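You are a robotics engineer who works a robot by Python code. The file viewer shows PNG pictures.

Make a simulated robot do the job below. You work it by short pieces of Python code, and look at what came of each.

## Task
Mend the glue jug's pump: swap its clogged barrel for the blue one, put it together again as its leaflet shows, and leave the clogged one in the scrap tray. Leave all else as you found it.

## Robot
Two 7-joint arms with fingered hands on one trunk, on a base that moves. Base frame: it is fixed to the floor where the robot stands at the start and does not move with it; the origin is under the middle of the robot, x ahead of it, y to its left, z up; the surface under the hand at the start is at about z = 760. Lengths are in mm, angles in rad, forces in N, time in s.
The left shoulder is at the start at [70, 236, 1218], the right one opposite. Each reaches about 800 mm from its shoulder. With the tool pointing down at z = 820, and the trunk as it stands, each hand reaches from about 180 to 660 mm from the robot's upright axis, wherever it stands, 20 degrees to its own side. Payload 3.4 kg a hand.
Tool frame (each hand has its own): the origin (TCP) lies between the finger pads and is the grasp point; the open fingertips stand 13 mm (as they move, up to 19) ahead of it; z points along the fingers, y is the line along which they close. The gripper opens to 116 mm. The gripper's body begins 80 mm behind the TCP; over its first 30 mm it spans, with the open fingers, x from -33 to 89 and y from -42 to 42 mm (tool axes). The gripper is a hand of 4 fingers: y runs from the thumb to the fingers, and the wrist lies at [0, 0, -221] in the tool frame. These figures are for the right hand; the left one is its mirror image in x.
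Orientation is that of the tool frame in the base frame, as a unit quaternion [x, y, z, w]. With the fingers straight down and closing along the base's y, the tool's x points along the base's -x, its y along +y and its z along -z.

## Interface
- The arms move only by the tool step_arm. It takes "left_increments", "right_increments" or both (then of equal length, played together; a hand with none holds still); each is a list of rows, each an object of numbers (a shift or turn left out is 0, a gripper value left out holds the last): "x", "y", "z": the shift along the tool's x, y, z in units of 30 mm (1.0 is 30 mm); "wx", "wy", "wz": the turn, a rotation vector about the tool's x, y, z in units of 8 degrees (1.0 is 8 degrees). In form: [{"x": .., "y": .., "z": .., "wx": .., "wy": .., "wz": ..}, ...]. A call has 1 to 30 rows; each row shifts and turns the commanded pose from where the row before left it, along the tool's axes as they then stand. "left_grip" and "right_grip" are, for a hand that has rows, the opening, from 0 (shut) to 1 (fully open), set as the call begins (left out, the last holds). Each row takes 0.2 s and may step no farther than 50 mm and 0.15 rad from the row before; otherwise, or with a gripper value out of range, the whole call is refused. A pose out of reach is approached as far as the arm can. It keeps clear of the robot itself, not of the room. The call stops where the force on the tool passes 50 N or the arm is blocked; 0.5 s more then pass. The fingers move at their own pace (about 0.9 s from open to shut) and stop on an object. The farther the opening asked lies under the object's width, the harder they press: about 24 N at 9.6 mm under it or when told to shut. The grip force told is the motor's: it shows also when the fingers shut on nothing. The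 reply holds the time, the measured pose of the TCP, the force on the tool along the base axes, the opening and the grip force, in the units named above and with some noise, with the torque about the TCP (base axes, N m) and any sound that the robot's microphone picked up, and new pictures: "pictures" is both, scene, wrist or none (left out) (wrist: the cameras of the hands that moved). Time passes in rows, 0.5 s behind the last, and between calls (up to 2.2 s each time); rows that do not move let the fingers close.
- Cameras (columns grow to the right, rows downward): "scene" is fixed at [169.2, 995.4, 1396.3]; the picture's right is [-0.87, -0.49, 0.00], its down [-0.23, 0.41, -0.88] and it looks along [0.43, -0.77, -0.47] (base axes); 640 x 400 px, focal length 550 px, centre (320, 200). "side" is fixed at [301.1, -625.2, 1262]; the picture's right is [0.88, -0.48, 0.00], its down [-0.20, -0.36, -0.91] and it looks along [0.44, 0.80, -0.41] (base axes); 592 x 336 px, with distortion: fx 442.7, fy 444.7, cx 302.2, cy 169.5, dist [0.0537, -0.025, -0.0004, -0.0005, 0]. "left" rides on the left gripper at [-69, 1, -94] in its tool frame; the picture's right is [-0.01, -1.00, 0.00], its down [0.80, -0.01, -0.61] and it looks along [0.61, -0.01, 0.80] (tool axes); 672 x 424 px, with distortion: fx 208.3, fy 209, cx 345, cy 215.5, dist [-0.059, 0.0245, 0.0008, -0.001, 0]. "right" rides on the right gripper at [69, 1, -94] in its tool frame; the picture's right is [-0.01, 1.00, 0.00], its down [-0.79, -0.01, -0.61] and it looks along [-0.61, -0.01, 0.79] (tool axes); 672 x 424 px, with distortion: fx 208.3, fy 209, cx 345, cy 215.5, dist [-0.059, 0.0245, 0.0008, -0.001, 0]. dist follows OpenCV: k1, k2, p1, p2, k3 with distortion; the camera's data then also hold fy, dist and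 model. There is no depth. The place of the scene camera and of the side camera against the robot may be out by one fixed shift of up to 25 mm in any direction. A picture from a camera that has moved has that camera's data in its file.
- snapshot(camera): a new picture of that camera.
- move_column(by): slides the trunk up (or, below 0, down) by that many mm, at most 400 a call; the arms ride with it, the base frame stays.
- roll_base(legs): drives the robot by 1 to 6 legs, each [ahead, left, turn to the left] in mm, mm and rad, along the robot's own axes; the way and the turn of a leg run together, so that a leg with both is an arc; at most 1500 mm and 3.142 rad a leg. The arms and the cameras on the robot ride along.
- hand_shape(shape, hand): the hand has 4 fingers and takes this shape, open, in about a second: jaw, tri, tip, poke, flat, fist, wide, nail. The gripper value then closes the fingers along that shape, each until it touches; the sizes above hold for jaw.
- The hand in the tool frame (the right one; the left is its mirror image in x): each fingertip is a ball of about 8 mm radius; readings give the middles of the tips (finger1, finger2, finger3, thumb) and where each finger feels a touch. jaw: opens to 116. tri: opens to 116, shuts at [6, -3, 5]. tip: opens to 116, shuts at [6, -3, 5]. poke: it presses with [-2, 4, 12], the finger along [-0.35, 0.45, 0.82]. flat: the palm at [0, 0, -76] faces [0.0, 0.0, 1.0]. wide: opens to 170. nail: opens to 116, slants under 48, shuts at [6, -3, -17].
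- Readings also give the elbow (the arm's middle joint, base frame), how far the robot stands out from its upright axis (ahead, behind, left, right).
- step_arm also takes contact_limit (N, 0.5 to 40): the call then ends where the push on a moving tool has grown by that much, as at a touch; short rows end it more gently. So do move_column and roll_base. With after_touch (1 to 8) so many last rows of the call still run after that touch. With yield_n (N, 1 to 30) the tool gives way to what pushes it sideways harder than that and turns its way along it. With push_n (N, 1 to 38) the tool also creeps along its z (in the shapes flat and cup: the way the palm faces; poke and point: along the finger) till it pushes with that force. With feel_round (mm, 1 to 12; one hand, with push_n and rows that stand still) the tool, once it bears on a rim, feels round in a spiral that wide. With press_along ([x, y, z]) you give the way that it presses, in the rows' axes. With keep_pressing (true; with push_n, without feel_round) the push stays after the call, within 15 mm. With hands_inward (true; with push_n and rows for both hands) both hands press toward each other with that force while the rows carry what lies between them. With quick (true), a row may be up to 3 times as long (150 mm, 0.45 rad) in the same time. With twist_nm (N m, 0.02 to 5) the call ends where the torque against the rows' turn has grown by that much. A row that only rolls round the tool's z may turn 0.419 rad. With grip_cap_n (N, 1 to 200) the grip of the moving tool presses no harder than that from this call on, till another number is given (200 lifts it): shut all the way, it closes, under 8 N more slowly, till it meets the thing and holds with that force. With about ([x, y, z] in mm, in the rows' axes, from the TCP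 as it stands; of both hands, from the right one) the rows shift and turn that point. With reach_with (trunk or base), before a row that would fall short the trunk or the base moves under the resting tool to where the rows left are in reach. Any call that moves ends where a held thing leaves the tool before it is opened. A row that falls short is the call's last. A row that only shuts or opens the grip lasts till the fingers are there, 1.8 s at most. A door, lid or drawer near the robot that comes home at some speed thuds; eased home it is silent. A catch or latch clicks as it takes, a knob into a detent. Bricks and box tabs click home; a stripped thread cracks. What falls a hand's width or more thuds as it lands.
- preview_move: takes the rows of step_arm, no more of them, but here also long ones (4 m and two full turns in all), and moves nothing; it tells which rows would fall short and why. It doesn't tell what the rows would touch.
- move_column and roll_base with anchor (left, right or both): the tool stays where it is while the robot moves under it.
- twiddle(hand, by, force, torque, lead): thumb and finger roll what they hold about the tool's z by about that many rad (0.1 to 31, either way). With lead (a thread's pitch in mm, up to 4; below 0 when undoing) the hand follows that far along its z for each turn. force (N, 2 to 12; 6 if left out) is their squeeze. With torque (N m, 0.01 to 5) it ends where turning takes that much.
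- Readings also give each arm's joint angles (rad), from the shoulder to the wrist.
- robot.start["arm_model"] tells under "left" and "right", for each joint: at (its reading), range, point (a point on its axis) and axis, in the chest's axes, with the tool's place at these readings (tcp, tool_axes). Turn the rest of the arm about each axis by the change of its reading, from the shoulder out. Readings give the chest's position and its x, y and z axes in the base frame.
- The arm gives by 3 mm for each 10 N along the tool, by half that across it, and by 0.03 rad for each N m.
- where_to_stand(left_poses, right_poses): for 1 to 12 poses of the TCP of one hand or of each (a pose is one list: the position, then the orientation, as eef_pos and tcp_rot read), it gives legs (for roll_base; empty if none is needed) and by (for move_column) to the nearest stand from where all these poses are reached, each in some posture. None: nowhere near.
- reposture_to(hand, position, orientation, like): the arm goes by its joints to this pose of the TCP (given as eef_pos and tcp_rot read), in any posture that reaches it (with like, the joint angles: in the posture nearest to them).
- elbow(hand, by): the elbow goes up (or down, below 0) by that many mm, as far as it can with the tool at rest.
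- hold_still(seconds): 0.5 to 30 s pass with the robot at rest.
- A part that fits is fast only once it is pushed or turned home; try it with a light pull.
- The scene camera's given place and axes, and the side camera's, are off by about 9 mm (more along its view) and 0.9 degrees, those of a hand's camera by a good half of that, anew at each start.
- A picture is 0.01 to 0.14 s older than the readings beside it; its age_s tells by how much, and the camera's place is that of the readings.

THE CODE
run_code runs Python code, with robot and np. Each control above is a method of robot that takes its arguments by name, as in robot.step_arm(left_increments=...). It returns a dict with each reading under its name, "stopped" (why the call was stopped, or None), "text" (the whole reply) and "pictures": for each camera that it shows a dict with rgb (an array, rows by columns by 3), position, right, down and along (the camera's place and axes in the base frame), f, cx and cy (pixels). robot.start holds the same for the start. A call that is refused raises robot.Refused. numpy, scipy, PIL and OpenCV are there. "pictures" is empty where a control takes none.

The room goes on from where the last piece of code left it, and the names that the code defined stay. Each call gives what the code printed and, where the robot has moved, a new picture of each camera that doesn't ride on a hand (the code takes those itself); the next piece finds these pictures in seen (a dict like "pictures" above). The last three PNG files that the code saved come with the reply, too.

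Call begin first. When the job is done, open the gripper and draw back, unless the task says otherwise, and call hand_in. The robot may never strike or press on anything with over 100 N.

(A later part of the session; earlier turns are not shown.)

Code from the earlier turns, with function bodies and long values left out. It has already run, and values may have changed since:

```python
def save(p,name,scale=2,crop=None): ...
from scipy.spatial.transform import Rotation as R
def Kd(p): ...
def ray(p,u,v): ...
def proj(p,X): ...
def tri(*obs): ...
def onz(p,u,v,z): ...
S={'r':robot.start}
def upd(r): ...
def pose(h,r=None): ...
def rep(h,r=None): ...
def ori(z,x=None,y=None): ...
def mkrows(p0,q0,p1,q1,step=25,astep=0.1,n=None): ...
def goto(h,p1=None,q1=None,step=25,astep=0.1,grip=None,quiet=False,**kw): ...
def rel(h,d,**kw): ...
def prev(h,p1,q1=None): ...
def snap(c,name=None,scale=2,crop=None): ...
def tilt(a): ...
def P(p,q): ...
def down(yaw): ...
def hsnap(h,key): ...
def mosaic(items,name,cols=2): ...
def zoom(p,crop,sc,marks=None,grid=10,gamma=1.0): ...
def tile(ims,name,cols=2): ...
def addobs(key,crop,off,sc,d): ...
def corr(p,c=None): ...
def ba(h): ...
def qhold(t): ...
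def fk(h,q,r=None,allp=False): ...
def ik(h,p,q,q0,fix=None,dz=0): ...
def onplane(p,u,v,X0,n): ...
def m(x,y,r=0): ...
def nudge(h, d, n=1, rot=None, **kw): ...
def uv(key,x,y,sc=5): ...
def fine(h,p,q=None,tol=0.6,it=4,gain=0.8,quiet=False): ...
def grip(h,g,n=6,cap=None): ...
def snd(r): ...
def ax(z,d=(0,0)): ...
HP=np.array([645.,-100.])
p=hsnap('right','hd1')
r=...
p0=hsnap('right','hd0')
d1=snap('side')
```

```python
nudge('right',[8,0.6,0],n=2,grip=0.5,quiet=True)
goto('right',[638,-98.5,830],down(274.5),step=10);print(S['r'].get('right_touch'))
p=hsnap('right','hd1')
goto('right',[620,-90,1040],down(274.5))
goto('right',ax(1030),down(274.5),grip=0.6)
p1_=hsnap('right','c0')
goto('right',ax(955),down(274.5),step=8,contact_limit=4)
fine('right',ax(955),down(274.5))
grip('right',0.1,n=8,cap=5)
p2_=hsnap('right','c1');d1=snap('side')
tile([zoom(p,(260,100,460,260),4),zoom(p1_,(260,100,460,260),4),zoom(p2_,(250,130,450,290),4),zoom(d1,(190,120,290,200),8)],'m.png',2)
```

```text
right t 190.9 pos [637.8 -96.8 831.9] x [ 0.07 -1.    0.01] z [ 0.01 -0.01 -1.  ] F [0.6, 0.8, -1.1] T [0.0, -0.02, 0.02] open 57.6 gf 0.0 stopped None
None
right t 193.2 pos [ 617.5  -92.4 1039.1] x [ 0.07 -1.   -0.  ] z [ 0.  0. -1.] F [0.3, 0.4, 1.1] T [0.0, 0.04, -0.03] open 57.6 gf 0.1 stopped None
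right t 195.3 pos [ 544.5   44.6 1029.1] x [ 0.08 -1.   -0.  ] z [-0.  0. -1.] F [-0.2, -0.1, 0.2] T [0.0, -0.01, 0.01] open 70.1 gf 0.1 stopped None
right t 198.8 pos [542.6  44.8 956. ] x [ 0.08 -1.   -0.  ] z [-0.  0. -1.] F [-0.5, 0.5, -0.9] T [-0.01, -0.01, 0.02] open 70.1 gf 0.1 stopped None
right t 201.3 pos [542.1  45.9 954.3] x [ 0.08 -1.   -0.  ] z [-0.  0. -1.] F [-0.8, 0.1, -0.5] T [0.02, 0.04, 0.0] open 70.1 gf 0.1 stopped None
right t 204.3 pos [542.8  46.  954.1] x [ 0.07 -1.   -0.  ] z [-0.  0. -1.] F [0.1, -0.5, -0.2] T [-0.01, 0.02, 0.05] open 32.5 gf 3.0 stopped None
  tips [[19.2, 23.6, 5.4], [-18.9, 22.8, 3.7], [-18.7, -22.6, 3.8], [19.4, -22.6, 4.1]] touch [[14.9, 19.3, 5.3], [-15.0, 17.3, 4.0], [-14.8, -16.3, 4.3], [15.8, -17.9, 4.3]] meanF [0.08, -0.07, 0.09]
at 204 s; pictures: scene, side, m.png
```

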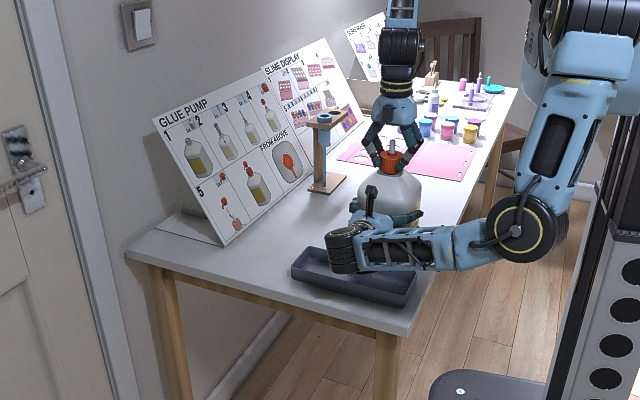

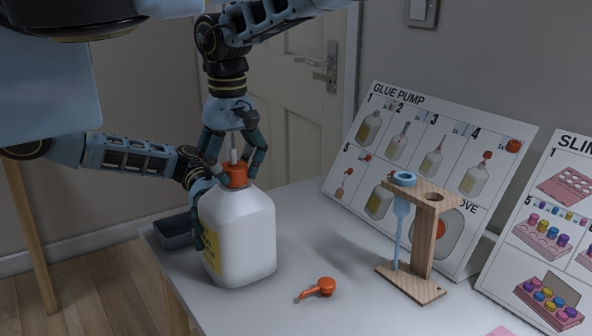

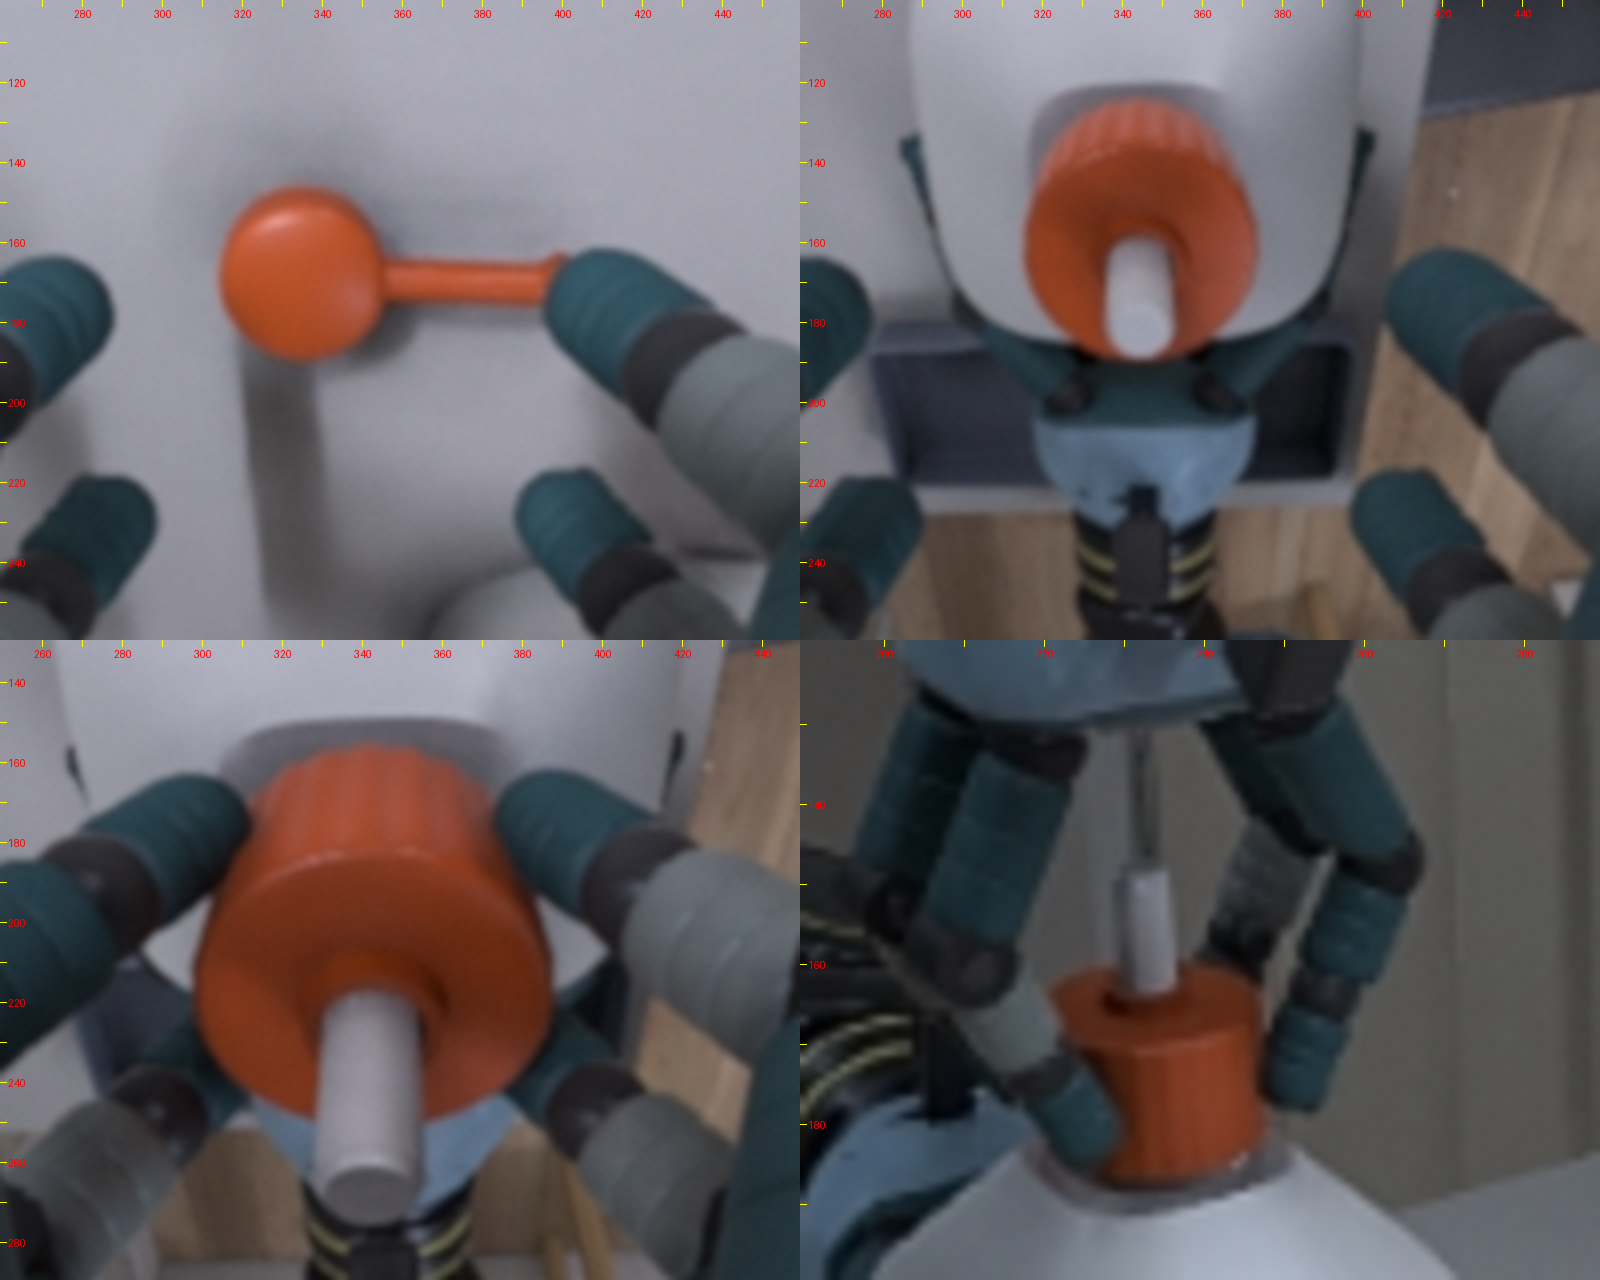

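```python
def yaw(h):
    M=pose(h)[1].as_matrix();return np.degrees(np.arctan2(M[1,0],M[0,0]))%360
def turn(deg,dz=0,dxy=(0,0),n=None,zeros=0,**kw):
    n=n or max(1,int(np.ceil(abs(deg)/8)))
    p,q=pose('right');rows=[]
    for k in range(n):
        qk=q*R.from_rotvec([0,0,-np.radians(deg)*k/n])
        s=qk.inv().apply(np.array([dxy[0],dxy[1],dz])/n)/30
        rows.append(dict(x=float(s[0]),y=float(s[1]),z=float(s[2]),wz=-deg/8/n))
    r=upd(robot.step_arm(right_increments=rows+[{}]*zeros,**kw))
    print('yaw %.1f'%yaw('right'),pose('right')[0],'F',r['right_wrist_force'],'T',r['right_ft_torque'],'op',r['right_opening'],'j7',r['right_joint angles'][6],'| L F',r['left_wrist_force'],'T',r['left_ft_torque'],pose('left')[0],r['stopped'] or '');snd(r)
    return r
grip('right',0.0,n=4,cap=30)
for i in range(6):
    r=turn(4,n=2)
    if r['stopped'] or abs(r['right_ft_torque'][2])>1.5:break
p2_=hsnap('right','c2');d1=snap('side')
tile([zoom(p2_,(250,130,450,290),4),zoom(d1,(190,120,290,200),8)],'m.png',2)
```

```text
right t 205.8 pos [542.7  45.8 953.8] x [ 0.08 -1.   -0.  ] z [-0.  0. -1.] F [1.1, 0.4, -0.1] T [0.03, 0.05, 0.06] open 30.3 gf 16.8 stopped None
  tips [[19.1, 22.6, 3.9], [-19.6, 22.1, 4.2], [-19.3, -21.2, 3.9], [19.0, -22.5, 3.9]] touch [[16.2, 18.1, 2.7], [-15.7, 17.0, 3.7], [-15.9, -17.5, 4.1], [15.8, -17.7, 4.4]] meanF [0.22, -0.48, -0.11]
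yaw 277.7 [542.5  46.3 953.8] F [-1.8, 1.8, -0.1] T [0.02, -0.01, -0.23] op 30.0 j7 1.777 | L F [0.7, -0.2, 0.7] T [-0.09, -0.06, 0.12] [540.   63.5 836. ] 
yaw 281.9 [542.2  45.2 955. ] F [-2.3, 1.6, -0.6] T [-0.04, 0.02, -0.13] op 27.3 j7 1.707 | L F [-1.2, -0.3, -0.3] T [-0.05, -0.05, 0.11] [540.   63.5 835.9] 
yaw 285.4 [542.2  45.2 955.1] F [-0.8, -0.2, -0.3] T [0.1, 0.02, -0.44] op 26.0 j7 1.644 | L F [-0.8, -0.8, 0.2] T [-0.09, -0.07, 0.25] [540.   63.4 835.9] 
yaw 289.4 [542.   45.2 955.1] F [-0.2, 0.0, 0.0] T [0.12, 0.02, -0.41] op 26.0 j7 1.576 | L F [-1.4, -1.2, 0.4] T [-0.09, -0.1, 0.24] [540.   63.4 835.9] 
yaw 293.8 [542.   45.1 955.1] F [-2.5, 0.2, 0.0] T [0.1, 0.0, -0.29] op 26.3 j7 1.497 | L F [-0.7, -1.2, 0.3] T [-0.07, -0.09, 0.25] [540.   63.4 835.9] 
yaw 297.7 [541.9  45.  955.2] F [-2.7, 1.3, 0.0] T [0.11, 0.0, -0.28] op 26.3 j7 1.428 | L F [-0.3, -0.7, 0.8] T [-0.06, -0.13, 0.27] [540.   63.5 835.9]
at 212 s; pictures: scene, side, m.png
```

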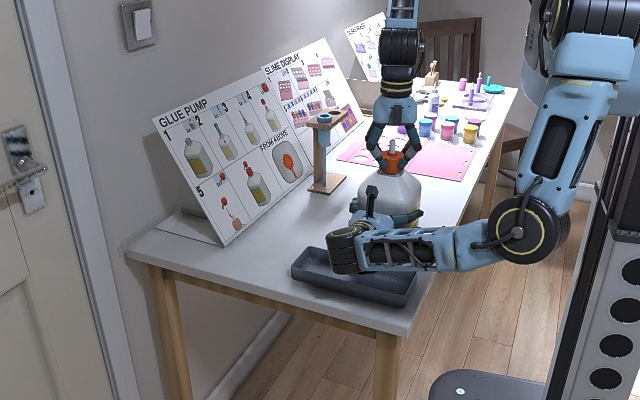

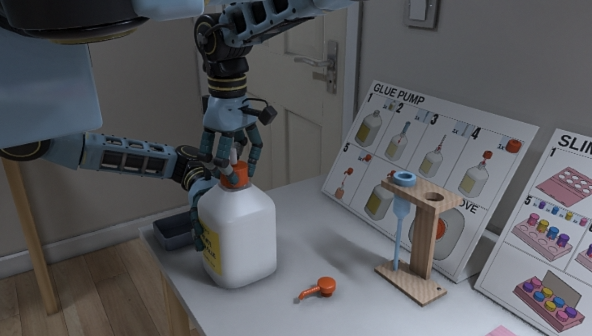

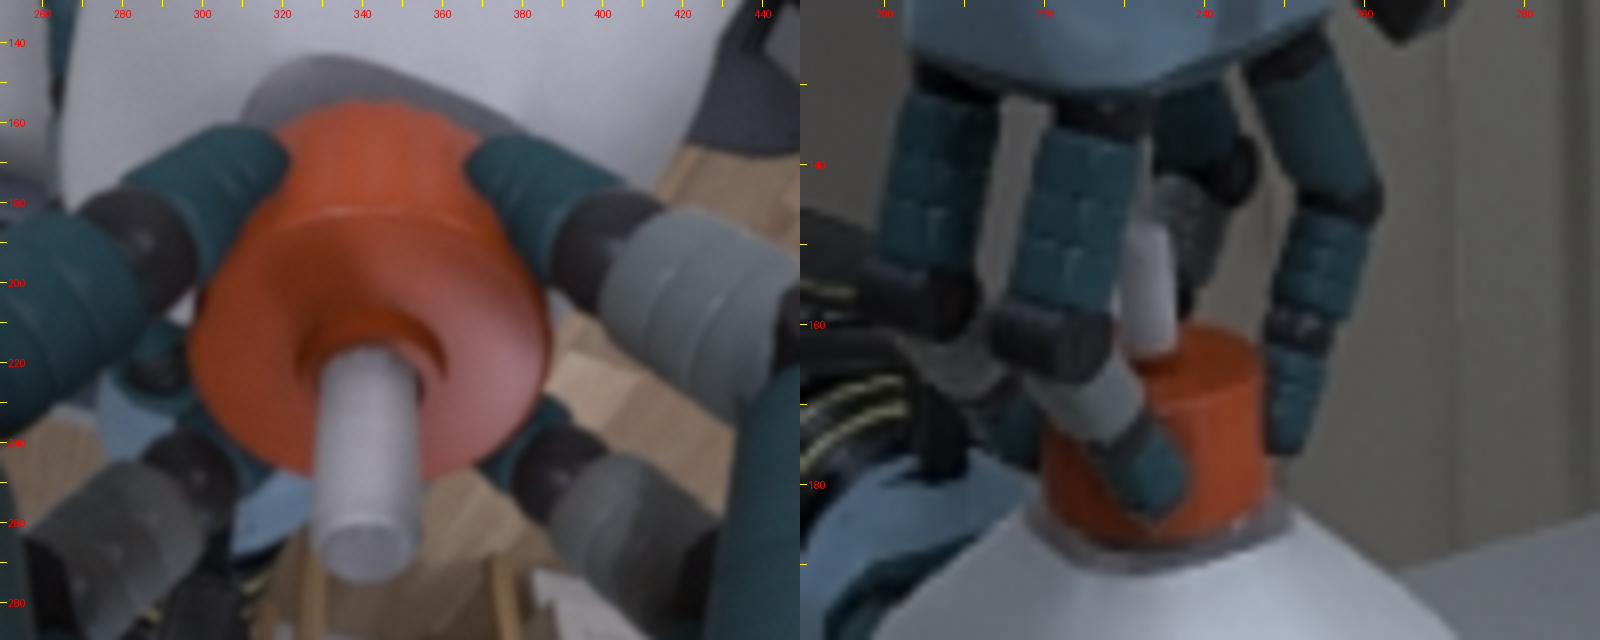

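```python
for i in range(5):
    r=turn(16,dz=0.15,n=3)
    if r['stopped'] or abs(r['right_ft_torque'][2])>1.2:break
print(r['right_fingertips'],r.get('right_touch'),r['right_finger_force'])
p2_=hsnap('right','c3');d1=snap('side')
tile([zoom(p2_,(250,130,450,290),4),zoom(d1,(190,120,290,200),8)],'m.png',2)
```

```text
yaw 314.4 [542.5  46.2 953.1] F [-1.2, -1.4, 0.5] T [0.0, 0.2, -0.06] op 26.3 j7 1.145 | L F [-0.3, 1.8, 0.1] T [-0.1, -0.1, 0.2] [540.2  62.7 835.7] 
yaw 330.2 [540.7  45.4 954.1] F [-2.9, -2.4, 0.2] T [0.01, 0.22, -0.06] op 23.9 j7 0.862 | L F [0.3, 1.4, -0.3] T [-0.11, -0.07, 0.14] [540.2  62.7 835.7] 
yaw 346.1 [540.5  44.9 954.2] F [-2.8, -3.6, -0.3] T [-0.11, 0.22, -0.04] op 24.0 j7 0.581 | L F [0.7, 0.8, 0.9] T [-0.1, 0.0, 0.13] [540.2  62.7 835.7] 
yaw 2.2 [540.1  45.2 954.9] F [-2.2, -3.3, -0.1] T [-0.08, 0.19, -0.06] op 24.0 j7 0.304 | L F [1.3, 0.1, -0.2] T [-0.11, -0.03, 0.17] [540.2  62.7 835.8] 
yaw 18.1 [541.   43.7 955.5] F [-3.2, -2.2, -0.5] T [-0.16, 0.2, -0.06] op 24.0 j7 0.021 | L F [0.8, 1.1, -0.6] T [-0.09, -0.03, 0.18] [540.2  62.7 835.8] 
[[18.6, 19.0, 3.4], [-19.1, 17.1, 2.8], [-18.6, -16.1, 3.0], [21.6, -16.8, 2.5]] [[16.9, 17.7, 4.6], [-15.2, 17.1, 10.2], [-15.3, -15.2, 9.7], [19.1, -15.6, 5.5]] 24.0
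at 218 s; pictures: scene, side, m.png
```

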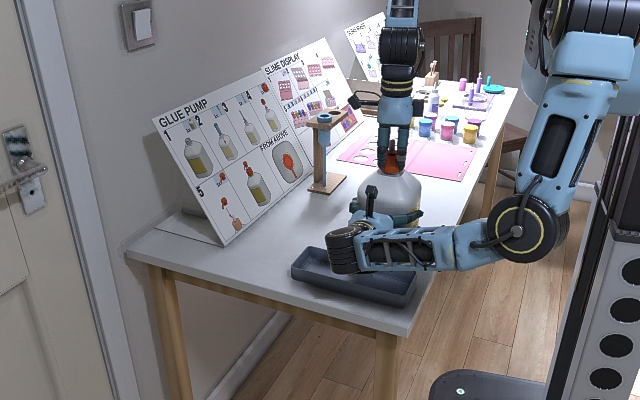

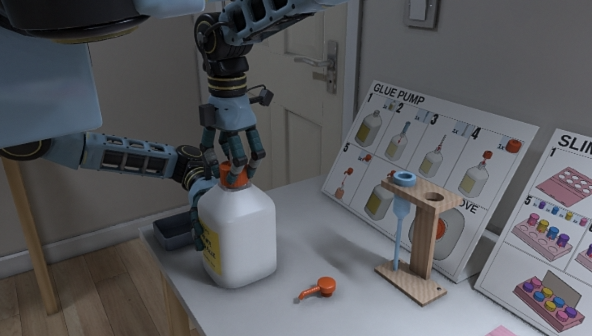

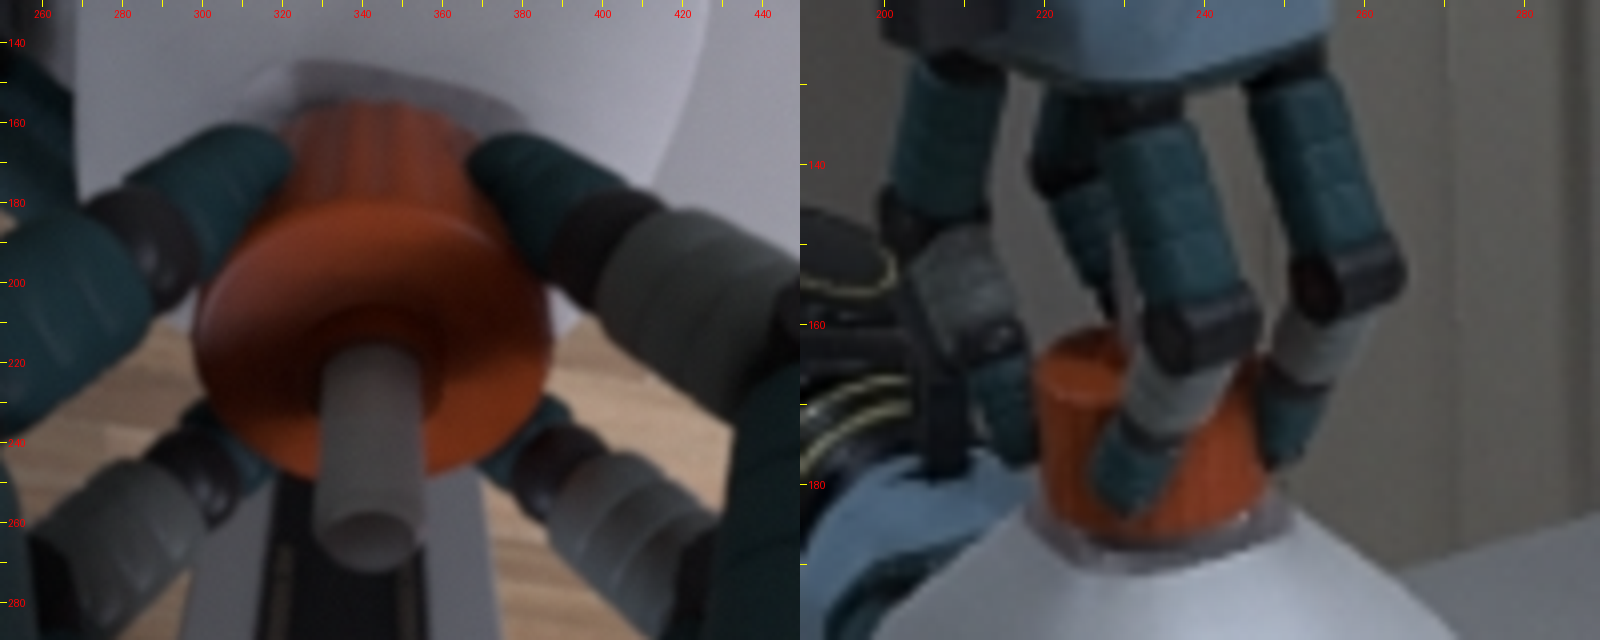

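```python
grip('right',0.0,n=3,cap=10)
TOT=18.1+360-274.5
for i in range(4):
    r=turn(35,dz=0.35,n=5);TOT+=35
    if r['stopped'] or abs(r['right_ft_torque'][2])>0.6:break
print(TOT,r['right_fingertips'],r.get('right_touch'),r['right_finger_force'])
r=nudge('right',[0,0,2],n=4,contact_limit=4,zeros=2)
p2_=hsnap('right','c3');d1=snap('side')
tile([zoom(p2_,(250,130,450,290),4),zoom(d1,(190,120,290,200),8)],'m.png',2)
```

```text
right t 219.0 pos [541.1  43.7 955.6] x [ 0.95  0.31 -0.  ] z [-0.  0. -1.] F [-2.5, -3.0, -0.4] T [-0.02, 0.12, -0.07] open 24.0 gf 10.0 stopped None
  tips [[19.1, 19.6, 3.3], [-19.1, 17.1, 2.8], [-19.6, -17.0, 3.7], [19.8, -17.6, 3.9]] touch [[16.6, 17.6, 3.6], [-15.1, 17.1, 8.9], [-15.2, -15.9, 8.1], [17.7, -15.8, 3.5]] meanF [-3.12, -3.34, -0.22]
yaw 53.1 [541.5  43.8 955.5] F [-1.9, -4.8, -0.5] T [-0.12, 0.16, -0.07] op 23.9 j7 -0.583 | L F [0.6, 2.3, -0.4] T [-0.12, -0.06, 0.16] [540.3  62.7 835.8] 
yaw 88.2 [541.8  43.3 957.3] F [-0.2, -7.0, -0.4] T [-0.06, 0.07, -0.04] op 23.8 j7 -1.201 | L F [0.1, 2.4, 0.3] T [-0.13, -0.04, 0.13] [540.3  62.7 835.8] 
yaw 123.0 [543.7  43.3 957.2] F [2.3, -5.0, 0.2] T [-0.09, 0.02, -0.03] op 24.4 j7 -1.808 | L F [-0.4, 2.7, -0.2] T [-0.09, -0.09, 0.12] [540.2  62.8 835.7] 
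yaw 158.1 [545.6  44.6 956.6] F [2.7, -4.4, 0.4] T [-0.09, -0.07, -0.05] op 24.5 j7 -2.417 | L F [-1.2, 2.6, 1.5] T [-0.1, -0.1, 0.12] [540.3  62.8 835.7] 
243.60000000000002 [[19.1, 19.6, 3.3], [-19.1, 17.1, 2.8], [-19.6, -17.0, 3.7], [19.8, -17.6, 3.9]] [[16.3, 18.3, 4.1], [-14.9, 15.8, 7.6], [-14.6, -16.2, 8.1], [18.0, -16.7, 5.0]] 9.9
right t 226.8 pos [545.6  44.6 956.6] x [-0.93  0.37 -0.  ] z [ 0. -0. -1.] F [-1.1, -1.8, 0.8] T [0.0, 0.02, -0.02] open 24.5 gf 10.2 stopped stopped in row 5 (right hand): the force on the tool changed by as much as was asked; the commanded pose now lies on the row's line, as far along as the tool got
at 227 s; pictures: scene, side, m.png
```

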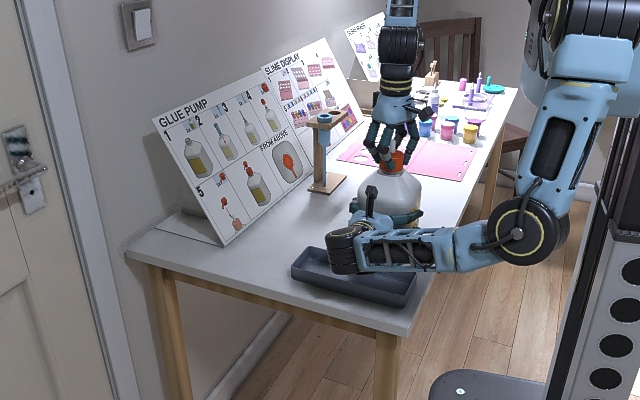

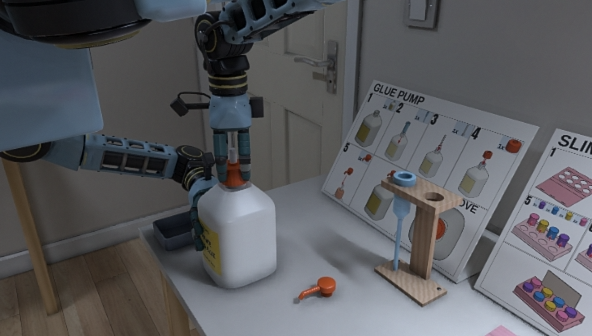

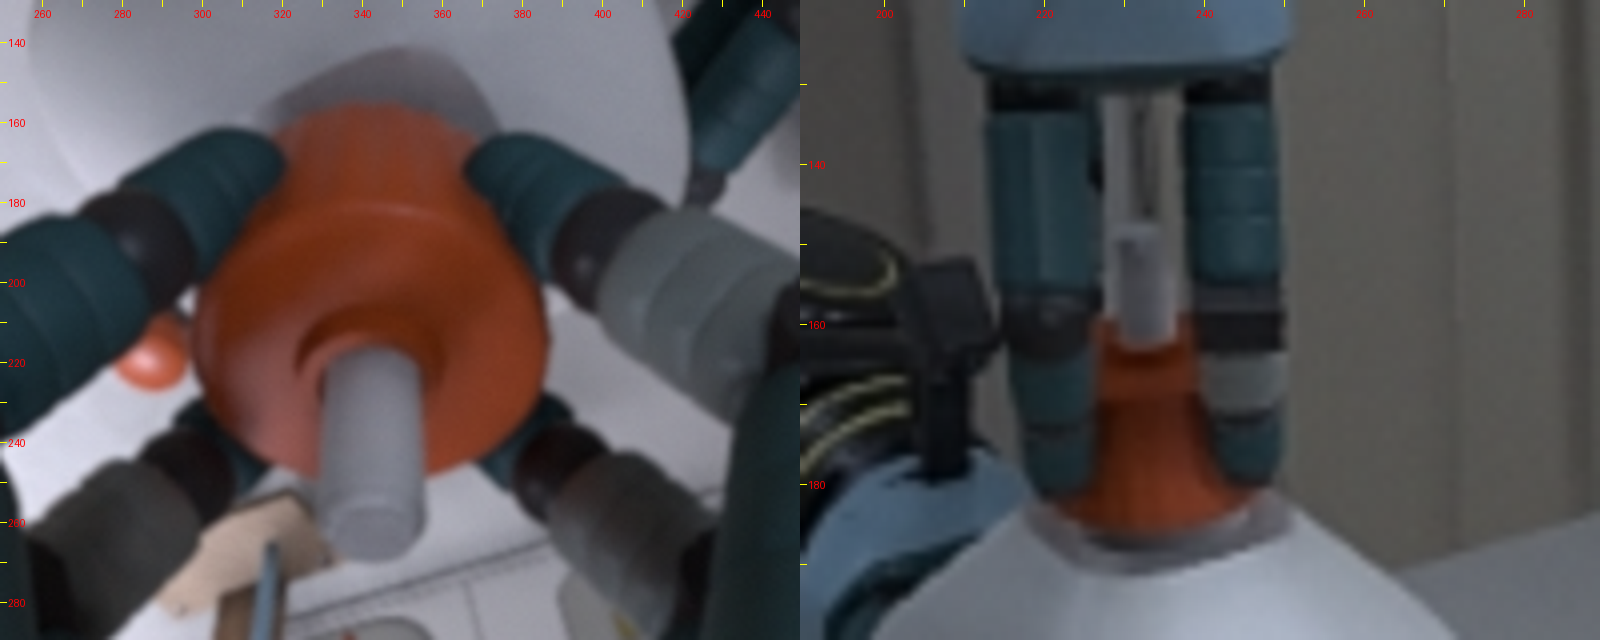

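```python
free=True
for i in range(4):
    r=nudge('right',[0,0,1.2],zeros=2)
    if r['right_mean force'][2]<-3.5: free=False;break
print(free)
if not free:
    nudge('right',[0,0,-1.2*(i+1)],zeros=1)
    grip('right',0.33,n=3,cap=10);grip('right',0.55,n=3)
```

```text
right t 228.1 pos [545.6  44.6 956.8] x [-0.93  0.37 -0.  ] z [ 0. -0. -1.] F [-1.3, -1.4, -2.2] T [0.02, 0.01, 0.01] open 24.5 gf 10.3 stopped None
right t 229.4 pos [545.6  44.6 956.9] x [-0.93  0.37 -0.  ] z [ 0. -0. -1.] F [-1.0, -2.0, -8.0] T [0.01, 0.02, 0.0] open 24.5 gf 10.3 stopped None
False
right t 230.5 pos [545.6  44.6 956.7] x [-0.93  0.37 -0.  ] z [ 0. -0. -1.] F [-0.8, -1.5, -2.9] T [-0.01, 0.0, -0.06] open 24.5 gf 10.4 stopped None
right t 231.9 pos [545.1  44.9 956.7] x [-0.93  0.37 -0.  ] z [ 0. -0. -1.] F [0.0, -0.4, 1.0] T [0.03, 0.0, -0.03] open 38.6 gf 0.1 stopped None
  tips [[18.9, 28.2, 3.7], [-19.4, 27.7, 4.7], [-19.3, -26.3, 5.5], [19.3, -28.3, 5.9]] touch None meanF [-0.35, -0.21, -0.57]
right t 233.1 pos [545.1  44.9 956.8] x [-0.93  0.37 -0.  ] z [ 0. -0. -1.] F [-0.2, 0.4, -0.3] T [0.01, 0.02, 0.01] open 62.7 gf 0.2 stopped None
  tips [[18.9, 39.2, 4.0], [-18.6, 38.7, 4.7], [-18.9, -40.0, 4.4], [19.0, -38.9, 5.1]] touch None meanF [-0.16, 0.11, -0.09]
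at 233 s; pictures: scene, side
```

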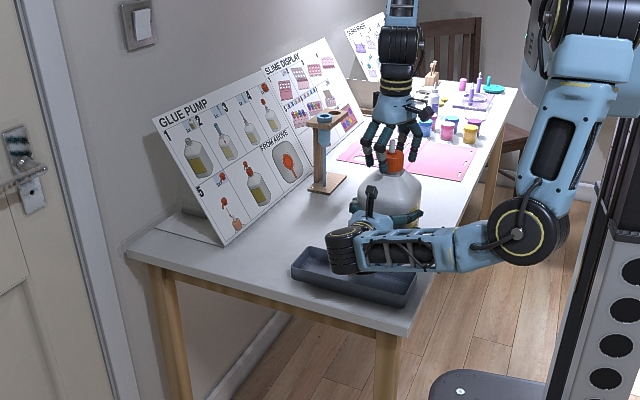

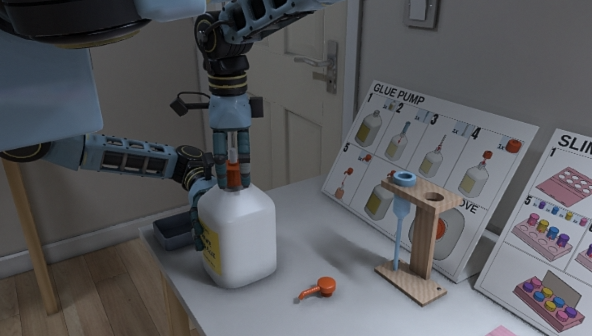

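```python
AX=np.array([542.8,44.8])
turn(-244,n=16)
fine('right',ax(957),down(274.5))
grip('right',0.0,n=8,cap=6)
def unscrew(total,chunk=30):
    global TOT
    for i in range(int(total/chunk)):
        F=np.array(S['r'].get('right_mean force') or S['r']['right_wrist_force'])
        dz=np.clip(0.3+0.25*(F[2]+2.0),-0.5,1.0)
        r=turn(chunk,dz=dz,dxy=np.clip(0.12*F[:2],-0.8,0.8),n=4,zeros=2);TOT+=chunk
        print('   TOT',TOT,r['right_mean force'])
        if r['stopped'] or abs(r['right_ft_torque'][2])>0.6 or r['right_joint angles'][6]<-2.4:break
unscrew(240)
```

```text
yaw 274.3 [543.7  45.5 955.9] F [-0.6, -0.3, 0.2] T [0.01, 0.04, 0.02] op 63.1 j7 1.833 | L F [0.7, 0.1, 0.2] T [-0.04, 0.02, -0.01] [540.2  62.9 835.8] 
right t 237.5 pos [543.2  44.7 957.2] x [ 0.07 -1.   -0.  ] z [ 0.  0. -1.] F [-0.1, -0.1, -0.5] T [0.0, 0.01, -0.02] open 63.1 gf 0.1 stopped None
right t 240.2 pos [543.3  44.7 957.1] x [ 0.07 -1.   -0.  ] z [-0.  0. -1.] F [0.5, 0.3, 0.2] T [0.02, 0.01, 0.03] open 29.0 gf 3.8 stopped None
  tips [[19.4, 23.1, 3.8], [-18.6, 24.8, 5.4], [-19.2, -23.3, 5.4], [19.6, -22.3, 4.8]] touch [[13.9, 19.4, 3.5], [-14.3, 19.7, 5.3], [-14.6, -18.9, 5.2], [15.4, -17.7, 4.6]] meanF [0.64, -0.16, -0.04]
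yaw 304.3 [543.   44.7 957.3] F [3.2, 0.6, 0.3] T [-0.02, -0.02, -0.03] op 29.7 j7 1.311 | L F [-1.4, 0.9, -0.5] T [-0.06, -0.1, -0.03] [540.2  63.  835.7] 
   TOT 273.6 [2.27, 0.35, -0.09]
yaw 334.3 [542.4  43.9 959.6] F [1.2, 0.5, -1.5] T [-0.01, 0.02, -0.04] op 29.4 j7 0.785 | L F [-1.8, -0.2, -0.8] T [-0.02, -0.07, 0.0] [540.2  63.  835.7] 
   TOT 303.6 [1.82, 0.85, -2.33]
yaw 4.4 [542.6  44.1 959.9] F [-1.3, 1.4, -3.0] T [0.0, 0.02, -0.04] op 29.3 j7 0.258 | L F [-0.6, -0.2, 0.2] T [-0.08, -0.06, -0.03] [540.2  63.  835.7] 
   TOT 333.6 [-0.44, 1.12, -3.05]
yaw 34.3 [542.5  44.2 960.1] F [-1.2, 2.1, -1.9] T [0.01, 0.01, -0.04] op 29.4 j7 -0.264 | L F [0.3, 0.0, 0.8] T [-0.03, -0.05, 0.0] [540.1  63.1 835.7] 
   TOT 363.6 [-1.82, 1.59, -1.85]
yaw 64.4 [542.2  44.8 959.7] F [-2.5, 1.1, -0.9] T [0.03, 0.04, -0.07] op 29.4 j7 -0.784 | L F [0.0, 0.0, -0.5] T [-0.07, -0.04, -0.05] [540.1  63.1 835.8] 
   TOT 393.6 [-2.04, 1.07, -2.55]
yaw 94.5 [542.   44.7 960.1] F [-1.5, 0.3, 0.1] T [0.01, 0.0, -0.08] op 29.1 j7 -1.312 | L F [-0.3, 0.5, 0.3] T [-0.02, -0.01, -0.03] [540.1  63.1 835.9] 
   TOT 423.6 [-1.74, -0.22, -0.91]
yaw 124.2 [543.   45.  959.4] F [-0.3, -0.5, 0.8] T [-0.03, 0.01, -0.06] op 28.6 j7 -1.829 | L F [-0.1, 0.5, -0.4] T [-0.06, -0.01, 0.01] [540.1  63.1 835.9] 
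   TOT 453.6 [-1.12, -0.08, 0.07]
yaw 154.0 [542.9  44.7 959.5] F [-0.9, -0.3, -2.8] T [0.0, 0.02, -0.05] op 29.4 j7 -2.353 | L F [-0.7, 0.2, -0.3] T [-0.03, 0.04, 0.01] [540.1  63.1 835.9] 
   TOT 483.6 [-0.55, -0.95, -3.3]
at 253 s; pictures: scene, side
```

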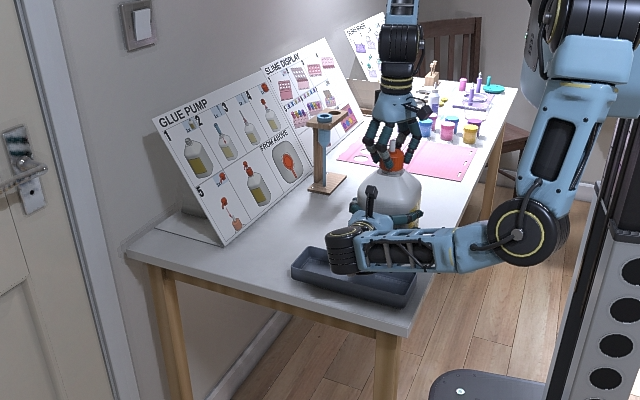

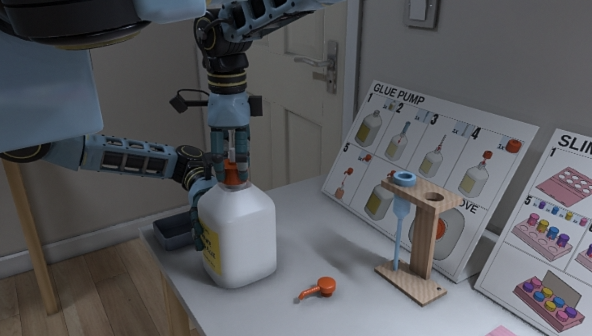

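```python
def regrip(z,back=240,y0=274.5,cap=6):
    grip('right',0.33,n=3,cap=10);r=grip('right',0.55,n=2)
    assert not r.get('right_touch')
    turn(-back,n=16)
    fine('right',ax(z),down(y0))
    return grip('right',0.0,n=8,cap=cap)
nudge('right',[0,0,-0.8],quiet=True)
regrip(959.5)
def unscrew(total,chunk=30):
    global TOT
    z0=pose('right')[0][2]
    for i in range(int(total/chunk)):
        F=np.array(S['r'].get('right_mean force') or S['r']['right_wrist_force'])
        dz=np.clip(0.3+0.3*(F[2]+2.5),-0.5,1.2)
        r=turn(chunk,dz=dz,dxy=np.clip(0.12*F[:2],-0.8,0.8),n=4,zeros=2);TOT+=chunk
        print('   TOT',TOT,r['right_mean force'])
        if r['stopped'] or abs(r['right_ft_torque'][2])>0.6 or r['right_joint angles'][6]<-2.4:break
        if pose('right')[0][2]-z0>3+(i+1)*chunk/360*4: print('free?');break
unscrew(240)
p2_=hsnap('right','c3');d1=snap('side')
tile([zoom(p2_,(250,130,450,290),4),zoom(d1,(190,120,290,200),8)],'m.png',2)
```

```text
right t 254.3 pos [541.4  44.4 959.7] x [-0.9   0.44 -0.  ] z [-0. -0. -1.] F [0.1, 0.1, -0.6] T [-0.01, -0.01, 0.0] open 37.8 gf 0.0 stopped None
  tips [[19.1, 26.5, 4.1], [-18.7, 26.4, 3.8], [-19.8, -27.1, 5.2], [17.8, -26.7, 4.9]] touch None meanF [-0.32, -0.29, -1.05]
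right t 255.3 pos [541.4  44.4 959.7] x [-0.9   0.44 -0.  ] z [-0. -0. -1.] F [-0.5, 0.6, 0.8] T [-0.01, -0.01, 0.0] open 63.6 gf 0.1 stopped None
  tips [[19.0, 39.0, 4.7], [-19.2, 40.0, 4.8], [-19.0, -38.8, 5.3], [17.8, -40.0, 4.4]] touch None meanF [0.11, 0.02, -0.23]
yaw 274.5 [541.   44.2 959.8] F [0.4, 1.0, -0.6] T [-0.01, 0.02, 0.03] op 63.7 j7 1.833 | L F [0.0, 0.4, -0.8] T [-0.02, -0.08, 0.04] [540.1  63.2 835.8] 
right t 260.4 pos [543.1  45.1 959.6] x [ 0.08 -1.    0.  ] z [-0. -0. -1.] F [0.1, 0.4, -0.7] T [-0.03, -0.01, 0.01] open 63.7 gf 0.0 stopped None
right t 263.1 pos [543.2  45.2 959.4] x [ 0.08 -1.    0.  ] z [-0. -0. -1.] F [-1.1, 0.4, -0.3] T [0.0, 0.01, 0.01] open 29.4 gf 4.5 stopped None
  tips [[18.7, 24.2, 6.1], [-19.3, 22.2, 6.2], [-19.3, -21.6, 5.4], [17.8, -23.3, 5.5]] touch [[14.9, 18.6, 4.9], [-15.7, 18.7, 4.6], [-14.5, -17.5, 5.6], [15.0, -17.9, 5.3]] meanF [0.05, -0.15, 0.19]
yaw 304.3 [543.2  45.3 959.6] F [-2.4, 1.5, -1.5] T [0.0, 0.06, -0.04] op 30.1 j7 1.307 | L F [0.2, -0.1, 0.6] T [-0.04, -0.01, 0.02] [540.2  63.2 835.9] 
   TOT 513.6 [-2.17, 1.32, -1.04]
yaw 334.5 [543.   45.8 960.4] F [-2.1, 1.4, -3.3] T [-0.02, 0.01, -0.01] op 29.7 j7 0.778 | L F [0.4, 0.1, 0.3] T [-0.01, 0.02, -0.01] [540.2  63.2 835.9] 
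   TOT 543.6 [-2.12, 1.0, -3.64]
yaw 4.1 [542.5  45.6 960.6] F [-2.4, 1.0, -3.8] T [0.01, 0.01, -0.05] op 29.7 j7 0.265 | L F [0.3, 0.5, 0.1] T [0.0, 0.02, 0.0] [540.2  63.2 835.9] 
   TOT 573.6 [-2.9, 0.02, -3.65]
yaw 34.3 [542.   45.1 960.8] F [0.1, -1.6, -1.8] T [0.01, -0.04, -0.02] op 28.9 j7 -0.262 | L F [-0.6, 1.2, 1.0] T [-0.06, 0.0, 0.03] [540.2  63.2 835.9] 
   TOT 603.6 [-1.79, -1.07, -2.48]
yaw 64.5 [541.8  44.9 961.8] F [-0.5, -1.1, 0.1] T [0.0, 0.0, -0.05] op 30.4 j7 -0.787 | L F [-0.5, 1.3, -0.9] T [-0.01, -0.05, 0.01] [540.2  63.2 835.8] 
   TOT 633.6 [-0.95, -1.86, -1.3]
yaw 94.1 [542.   44.7 962.3] F [-1.3, -1.4, -3.7] T [0.0, -0.04, -0.05] op 30.4 j7 -1.307 | L F [-0.8, 1.6, 0.9] T [-0.07, -0.07, 0.0] [540.2  63.2 835.8] 
   TOT 663.6 [-0.35, -1.91, -3.09]
yaw 124.2 [542.8  44.  963.3] F [-0.2, -2.3, -3.4] T [-0.01, 0.01, -0.07] op 29.9 j7 -1.829 | L F [-1.4, 1.4, -0.8] T [-0.06, -0.05, 0.03] [541.6  64.2 836. ] 
   TOT 693.6 [0.07, -1.15, -3.23]
yaw 154.3 [543.   43.9 963.3] F [2.5, 0.0, -1.3] T [0.02, -0.02, 0.0] op 29.9 j7 -2.356 | L F [-1.2, 0.2, -0.1] T [-0.05, -0.07, 0.02] [541.6  64.2 836. ] 
   TOT 723.6 [2.14, -0.55, -1.91]
at 275 s; pictures: scene, side, m.png
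```

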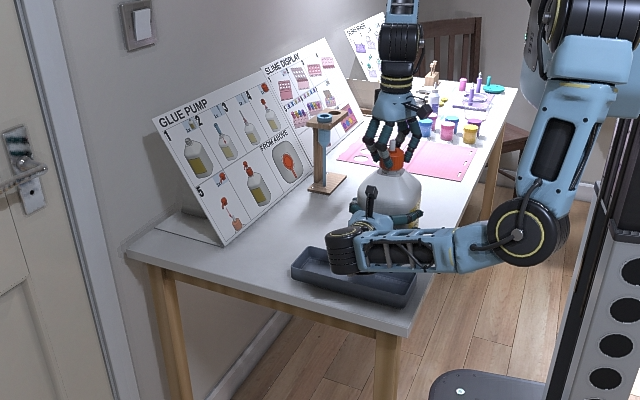

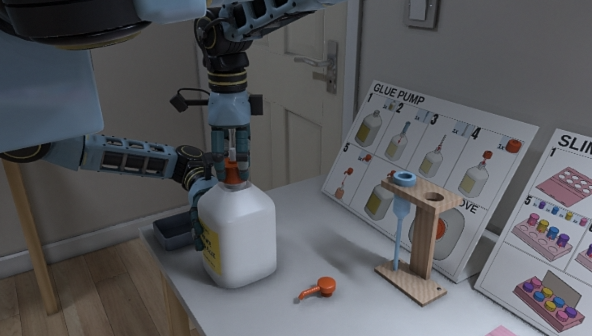

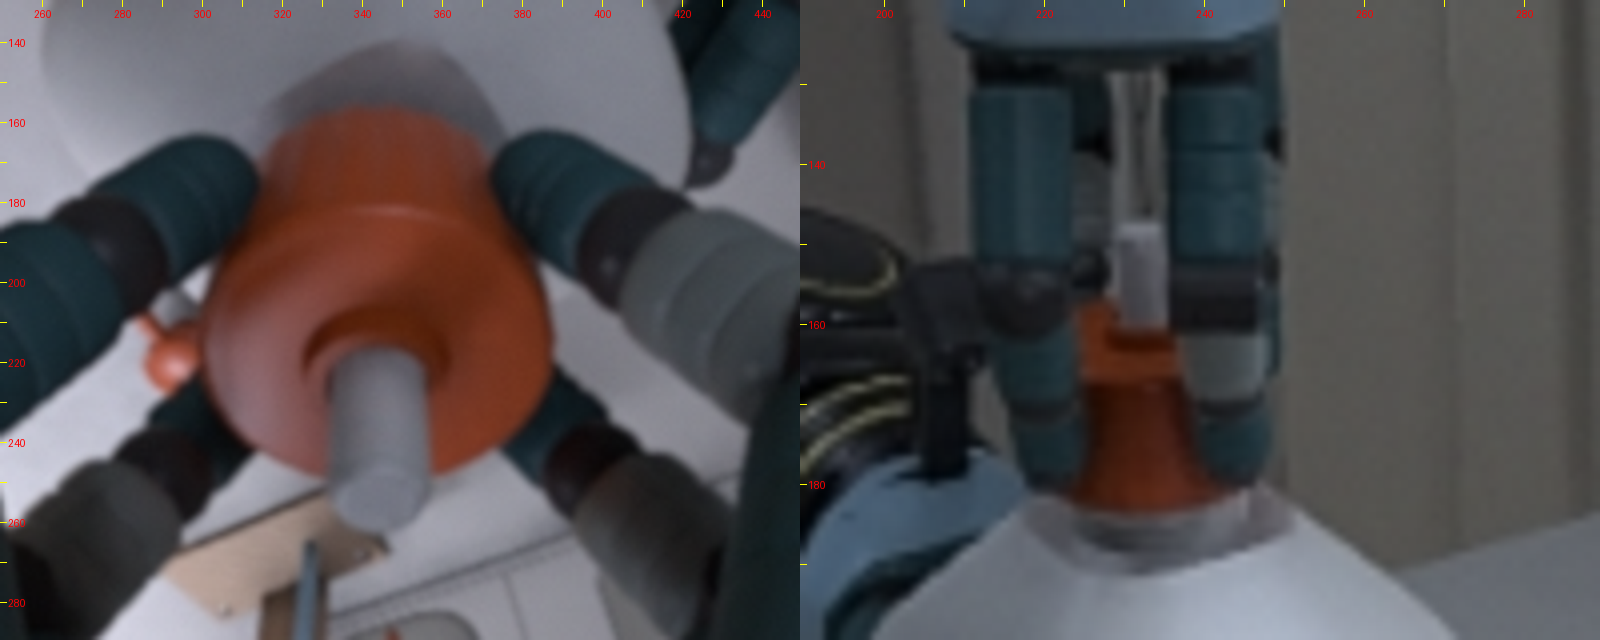

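```python
nudge('right',[0,0,-0.6],quiet=True)
regrip(962.5)
unscrew(240)
p2_=hsnap('right','c3');d1=snap('side')
tile([zoom(p2_,(250,130,450,290),4),zoom(d1,(190,120,290,200),8)],'m.png',2)
```

```text
right t 277.7 pos [541.8  44.7 962.2] x [-0.9   0.43  0.  ] z [ 0.  0. -1.] F [0.2, 0.7, -0.1] T [0.0, 0.0, 0.0] open 37.8 gf 0.0 stopped None
  tips [[18.9, 27.3, 4.8], [-18.9, 27.1, 4.7], [-19.5, -27.2, 5.1], [18.3, -26.7, 5.3]] touch None meanF [1.07, -0.07, -0.44]
right t 278.7 pos [541.9  44.7 962.2] x [-0.9   0.43  0.  ] z [ 0.  0. -1.] F [-0.6, -0.3, 0.6] T [0.01, 0.03, -0.03] open 63.9 gf 0.0 stopped None
  tips [[19.3, 39.8, 4.7], [-18.9, 40.3, 4.6], [-18.5, -40.0, 4.6], [19.2, -39.6, 4.7]] touch None meanF [0.26, 0.26, 0.11]
yaw 274.5 [540.1  44.2 962.7] F [0.6, -0.4, -0.5] T [0.01, 0.01, 0.0] op 63.8 j7 1.834 | L F [-1.3, -0.3, -0.1] T [-0.05, -0.03, 0.02] [541.4  64.1 836.1] 
right t 285.0 pos [542.6  44.  962.8] x [ 0.08 -1.    0.  ] z [ 0. -0. -1.] F [-0.5, -0.4, 0.6] T [-0.05, 0.01, 0.0] open 63.8 gf 0.1 stopped None
right t 288.2 pos [543.5  44.3 962.1] x [ 0.08 -1.    0.  ] z [ 0. -0. -1.] F [0.8, -0.2, -0.9] T [0.02, -0.04, 0.03] open 31.3 gf 3.9 stopped None
  tips [[18.6, 24.4, 4.6], [-19.6, 22.6, 4.6], [-19.0, -23.2, 4.3], [18.8, -22.4, 3.9]] touch [[13.3, 19.4, 5.1], [-14.2, 18.2, 5.1], [-14.0, -19.6, 5.4], [14.3, -17.2, 3.9]] meanF [0.44, 0.09, 0.04]
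yaw 304.6 [543.2  45.2 962.1] F [0.7, 0.1, -3.4] T [-0.01, 0.04, 0.0] op 30.6 j7 1.307 | L F [-1.7, 1.2, 0.0] T [-0.06, -0.07, 0.03] [541.5  64.2 835.9] 
   TOT 753.6 [1.99, -0.14, -2.9]
yaw 334.3 [543.2  45.2 962.3] F [2.7, -0.2, -2.8] T [-0.01, 0.01, -0.05] op 30.6 j7 0.789 | L F [-2.5, 0.7, -0.1] T [-0.07, -0.1, 0.05] [541.5  64.2 835.9] 
   TOT 783.6 [1.35, -0.17, -2.12]
yaw 4.2 [543.2  45.2 962.5] F [3.9, -0.6, -2.4] T [-0.03, -0.05, -0.07] op 30.9 j7 0.257 | L F [-2.4, 0.7, -0.5] T [-0.04, -0.09, 0.04] [541.5  64.2 835.9] 
   TOT 813.6 [3.55, 0.2, -2.44]
yaw 34.6 [542.6  44.5 962.9] F [-0.5, -1.7, -3.0] T [0.02, -0.01, -0.08] op 31.0 j7 -0.269 | L F [-1.2, 1.6, 0.2] T [-0.07, -0.08, 0.02] [541.5  64.2 835.9] 
   TOT 843.6 [0.16, -1.45, -3.14]
yaw 64.5 [542.6  44.4 962.9] F [-0.5, -1.7, -0.2] T [-0.01, 0.02, -0.03] op 30.9 j7 -0.791 | L F [-1.3, 1.6, -0.3] T [-0.02, -0.04, 0.03] [541.4  64.2 836.1] 
   TOT 873.6 [-0.52, -1.61, -1.17]
yaw 94.2 [542.9  45.  963.9] F [-0.5, -1.1, -2.7] T [0.04, 0.01, -0.06] op 29.5 j7 -1.309 | L F [-2.2, 1.4, -0.2] T [-0.06, -0.02, 0.02] [541.4  64.2 836.1] 
   TOT 903.6 [-0.05, -1.57, -3.06]
yaw 124.2 [542.9  45.  964.1] F [-0.5, -0.8, -4.8] T [0.0, 0.01, -0.06] op 30.4 j7 -1.834 | L F [-0.7, 0.7, -0.1] T [-0.03, 0.0, 0.04] [541.4  64.2 836.1] 
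   TOT 933.6 [-0.18, -1.74, -3.32]
yaw 154.3 [542.6  44.9 964.1] F [2.7, -0.4, -1.6] T [-0.02, -0.01, -0.05] op 29.9 j7 -2.356 | L F [-1.5, 1.3, -0.1] T [-0.04, -0.03, 0.02] [541.4  64.2 836. ] 
   TOT 963.6 [2.31, -0.63, -0.67]
at 302 s; pictures: scene, side, m.png
```

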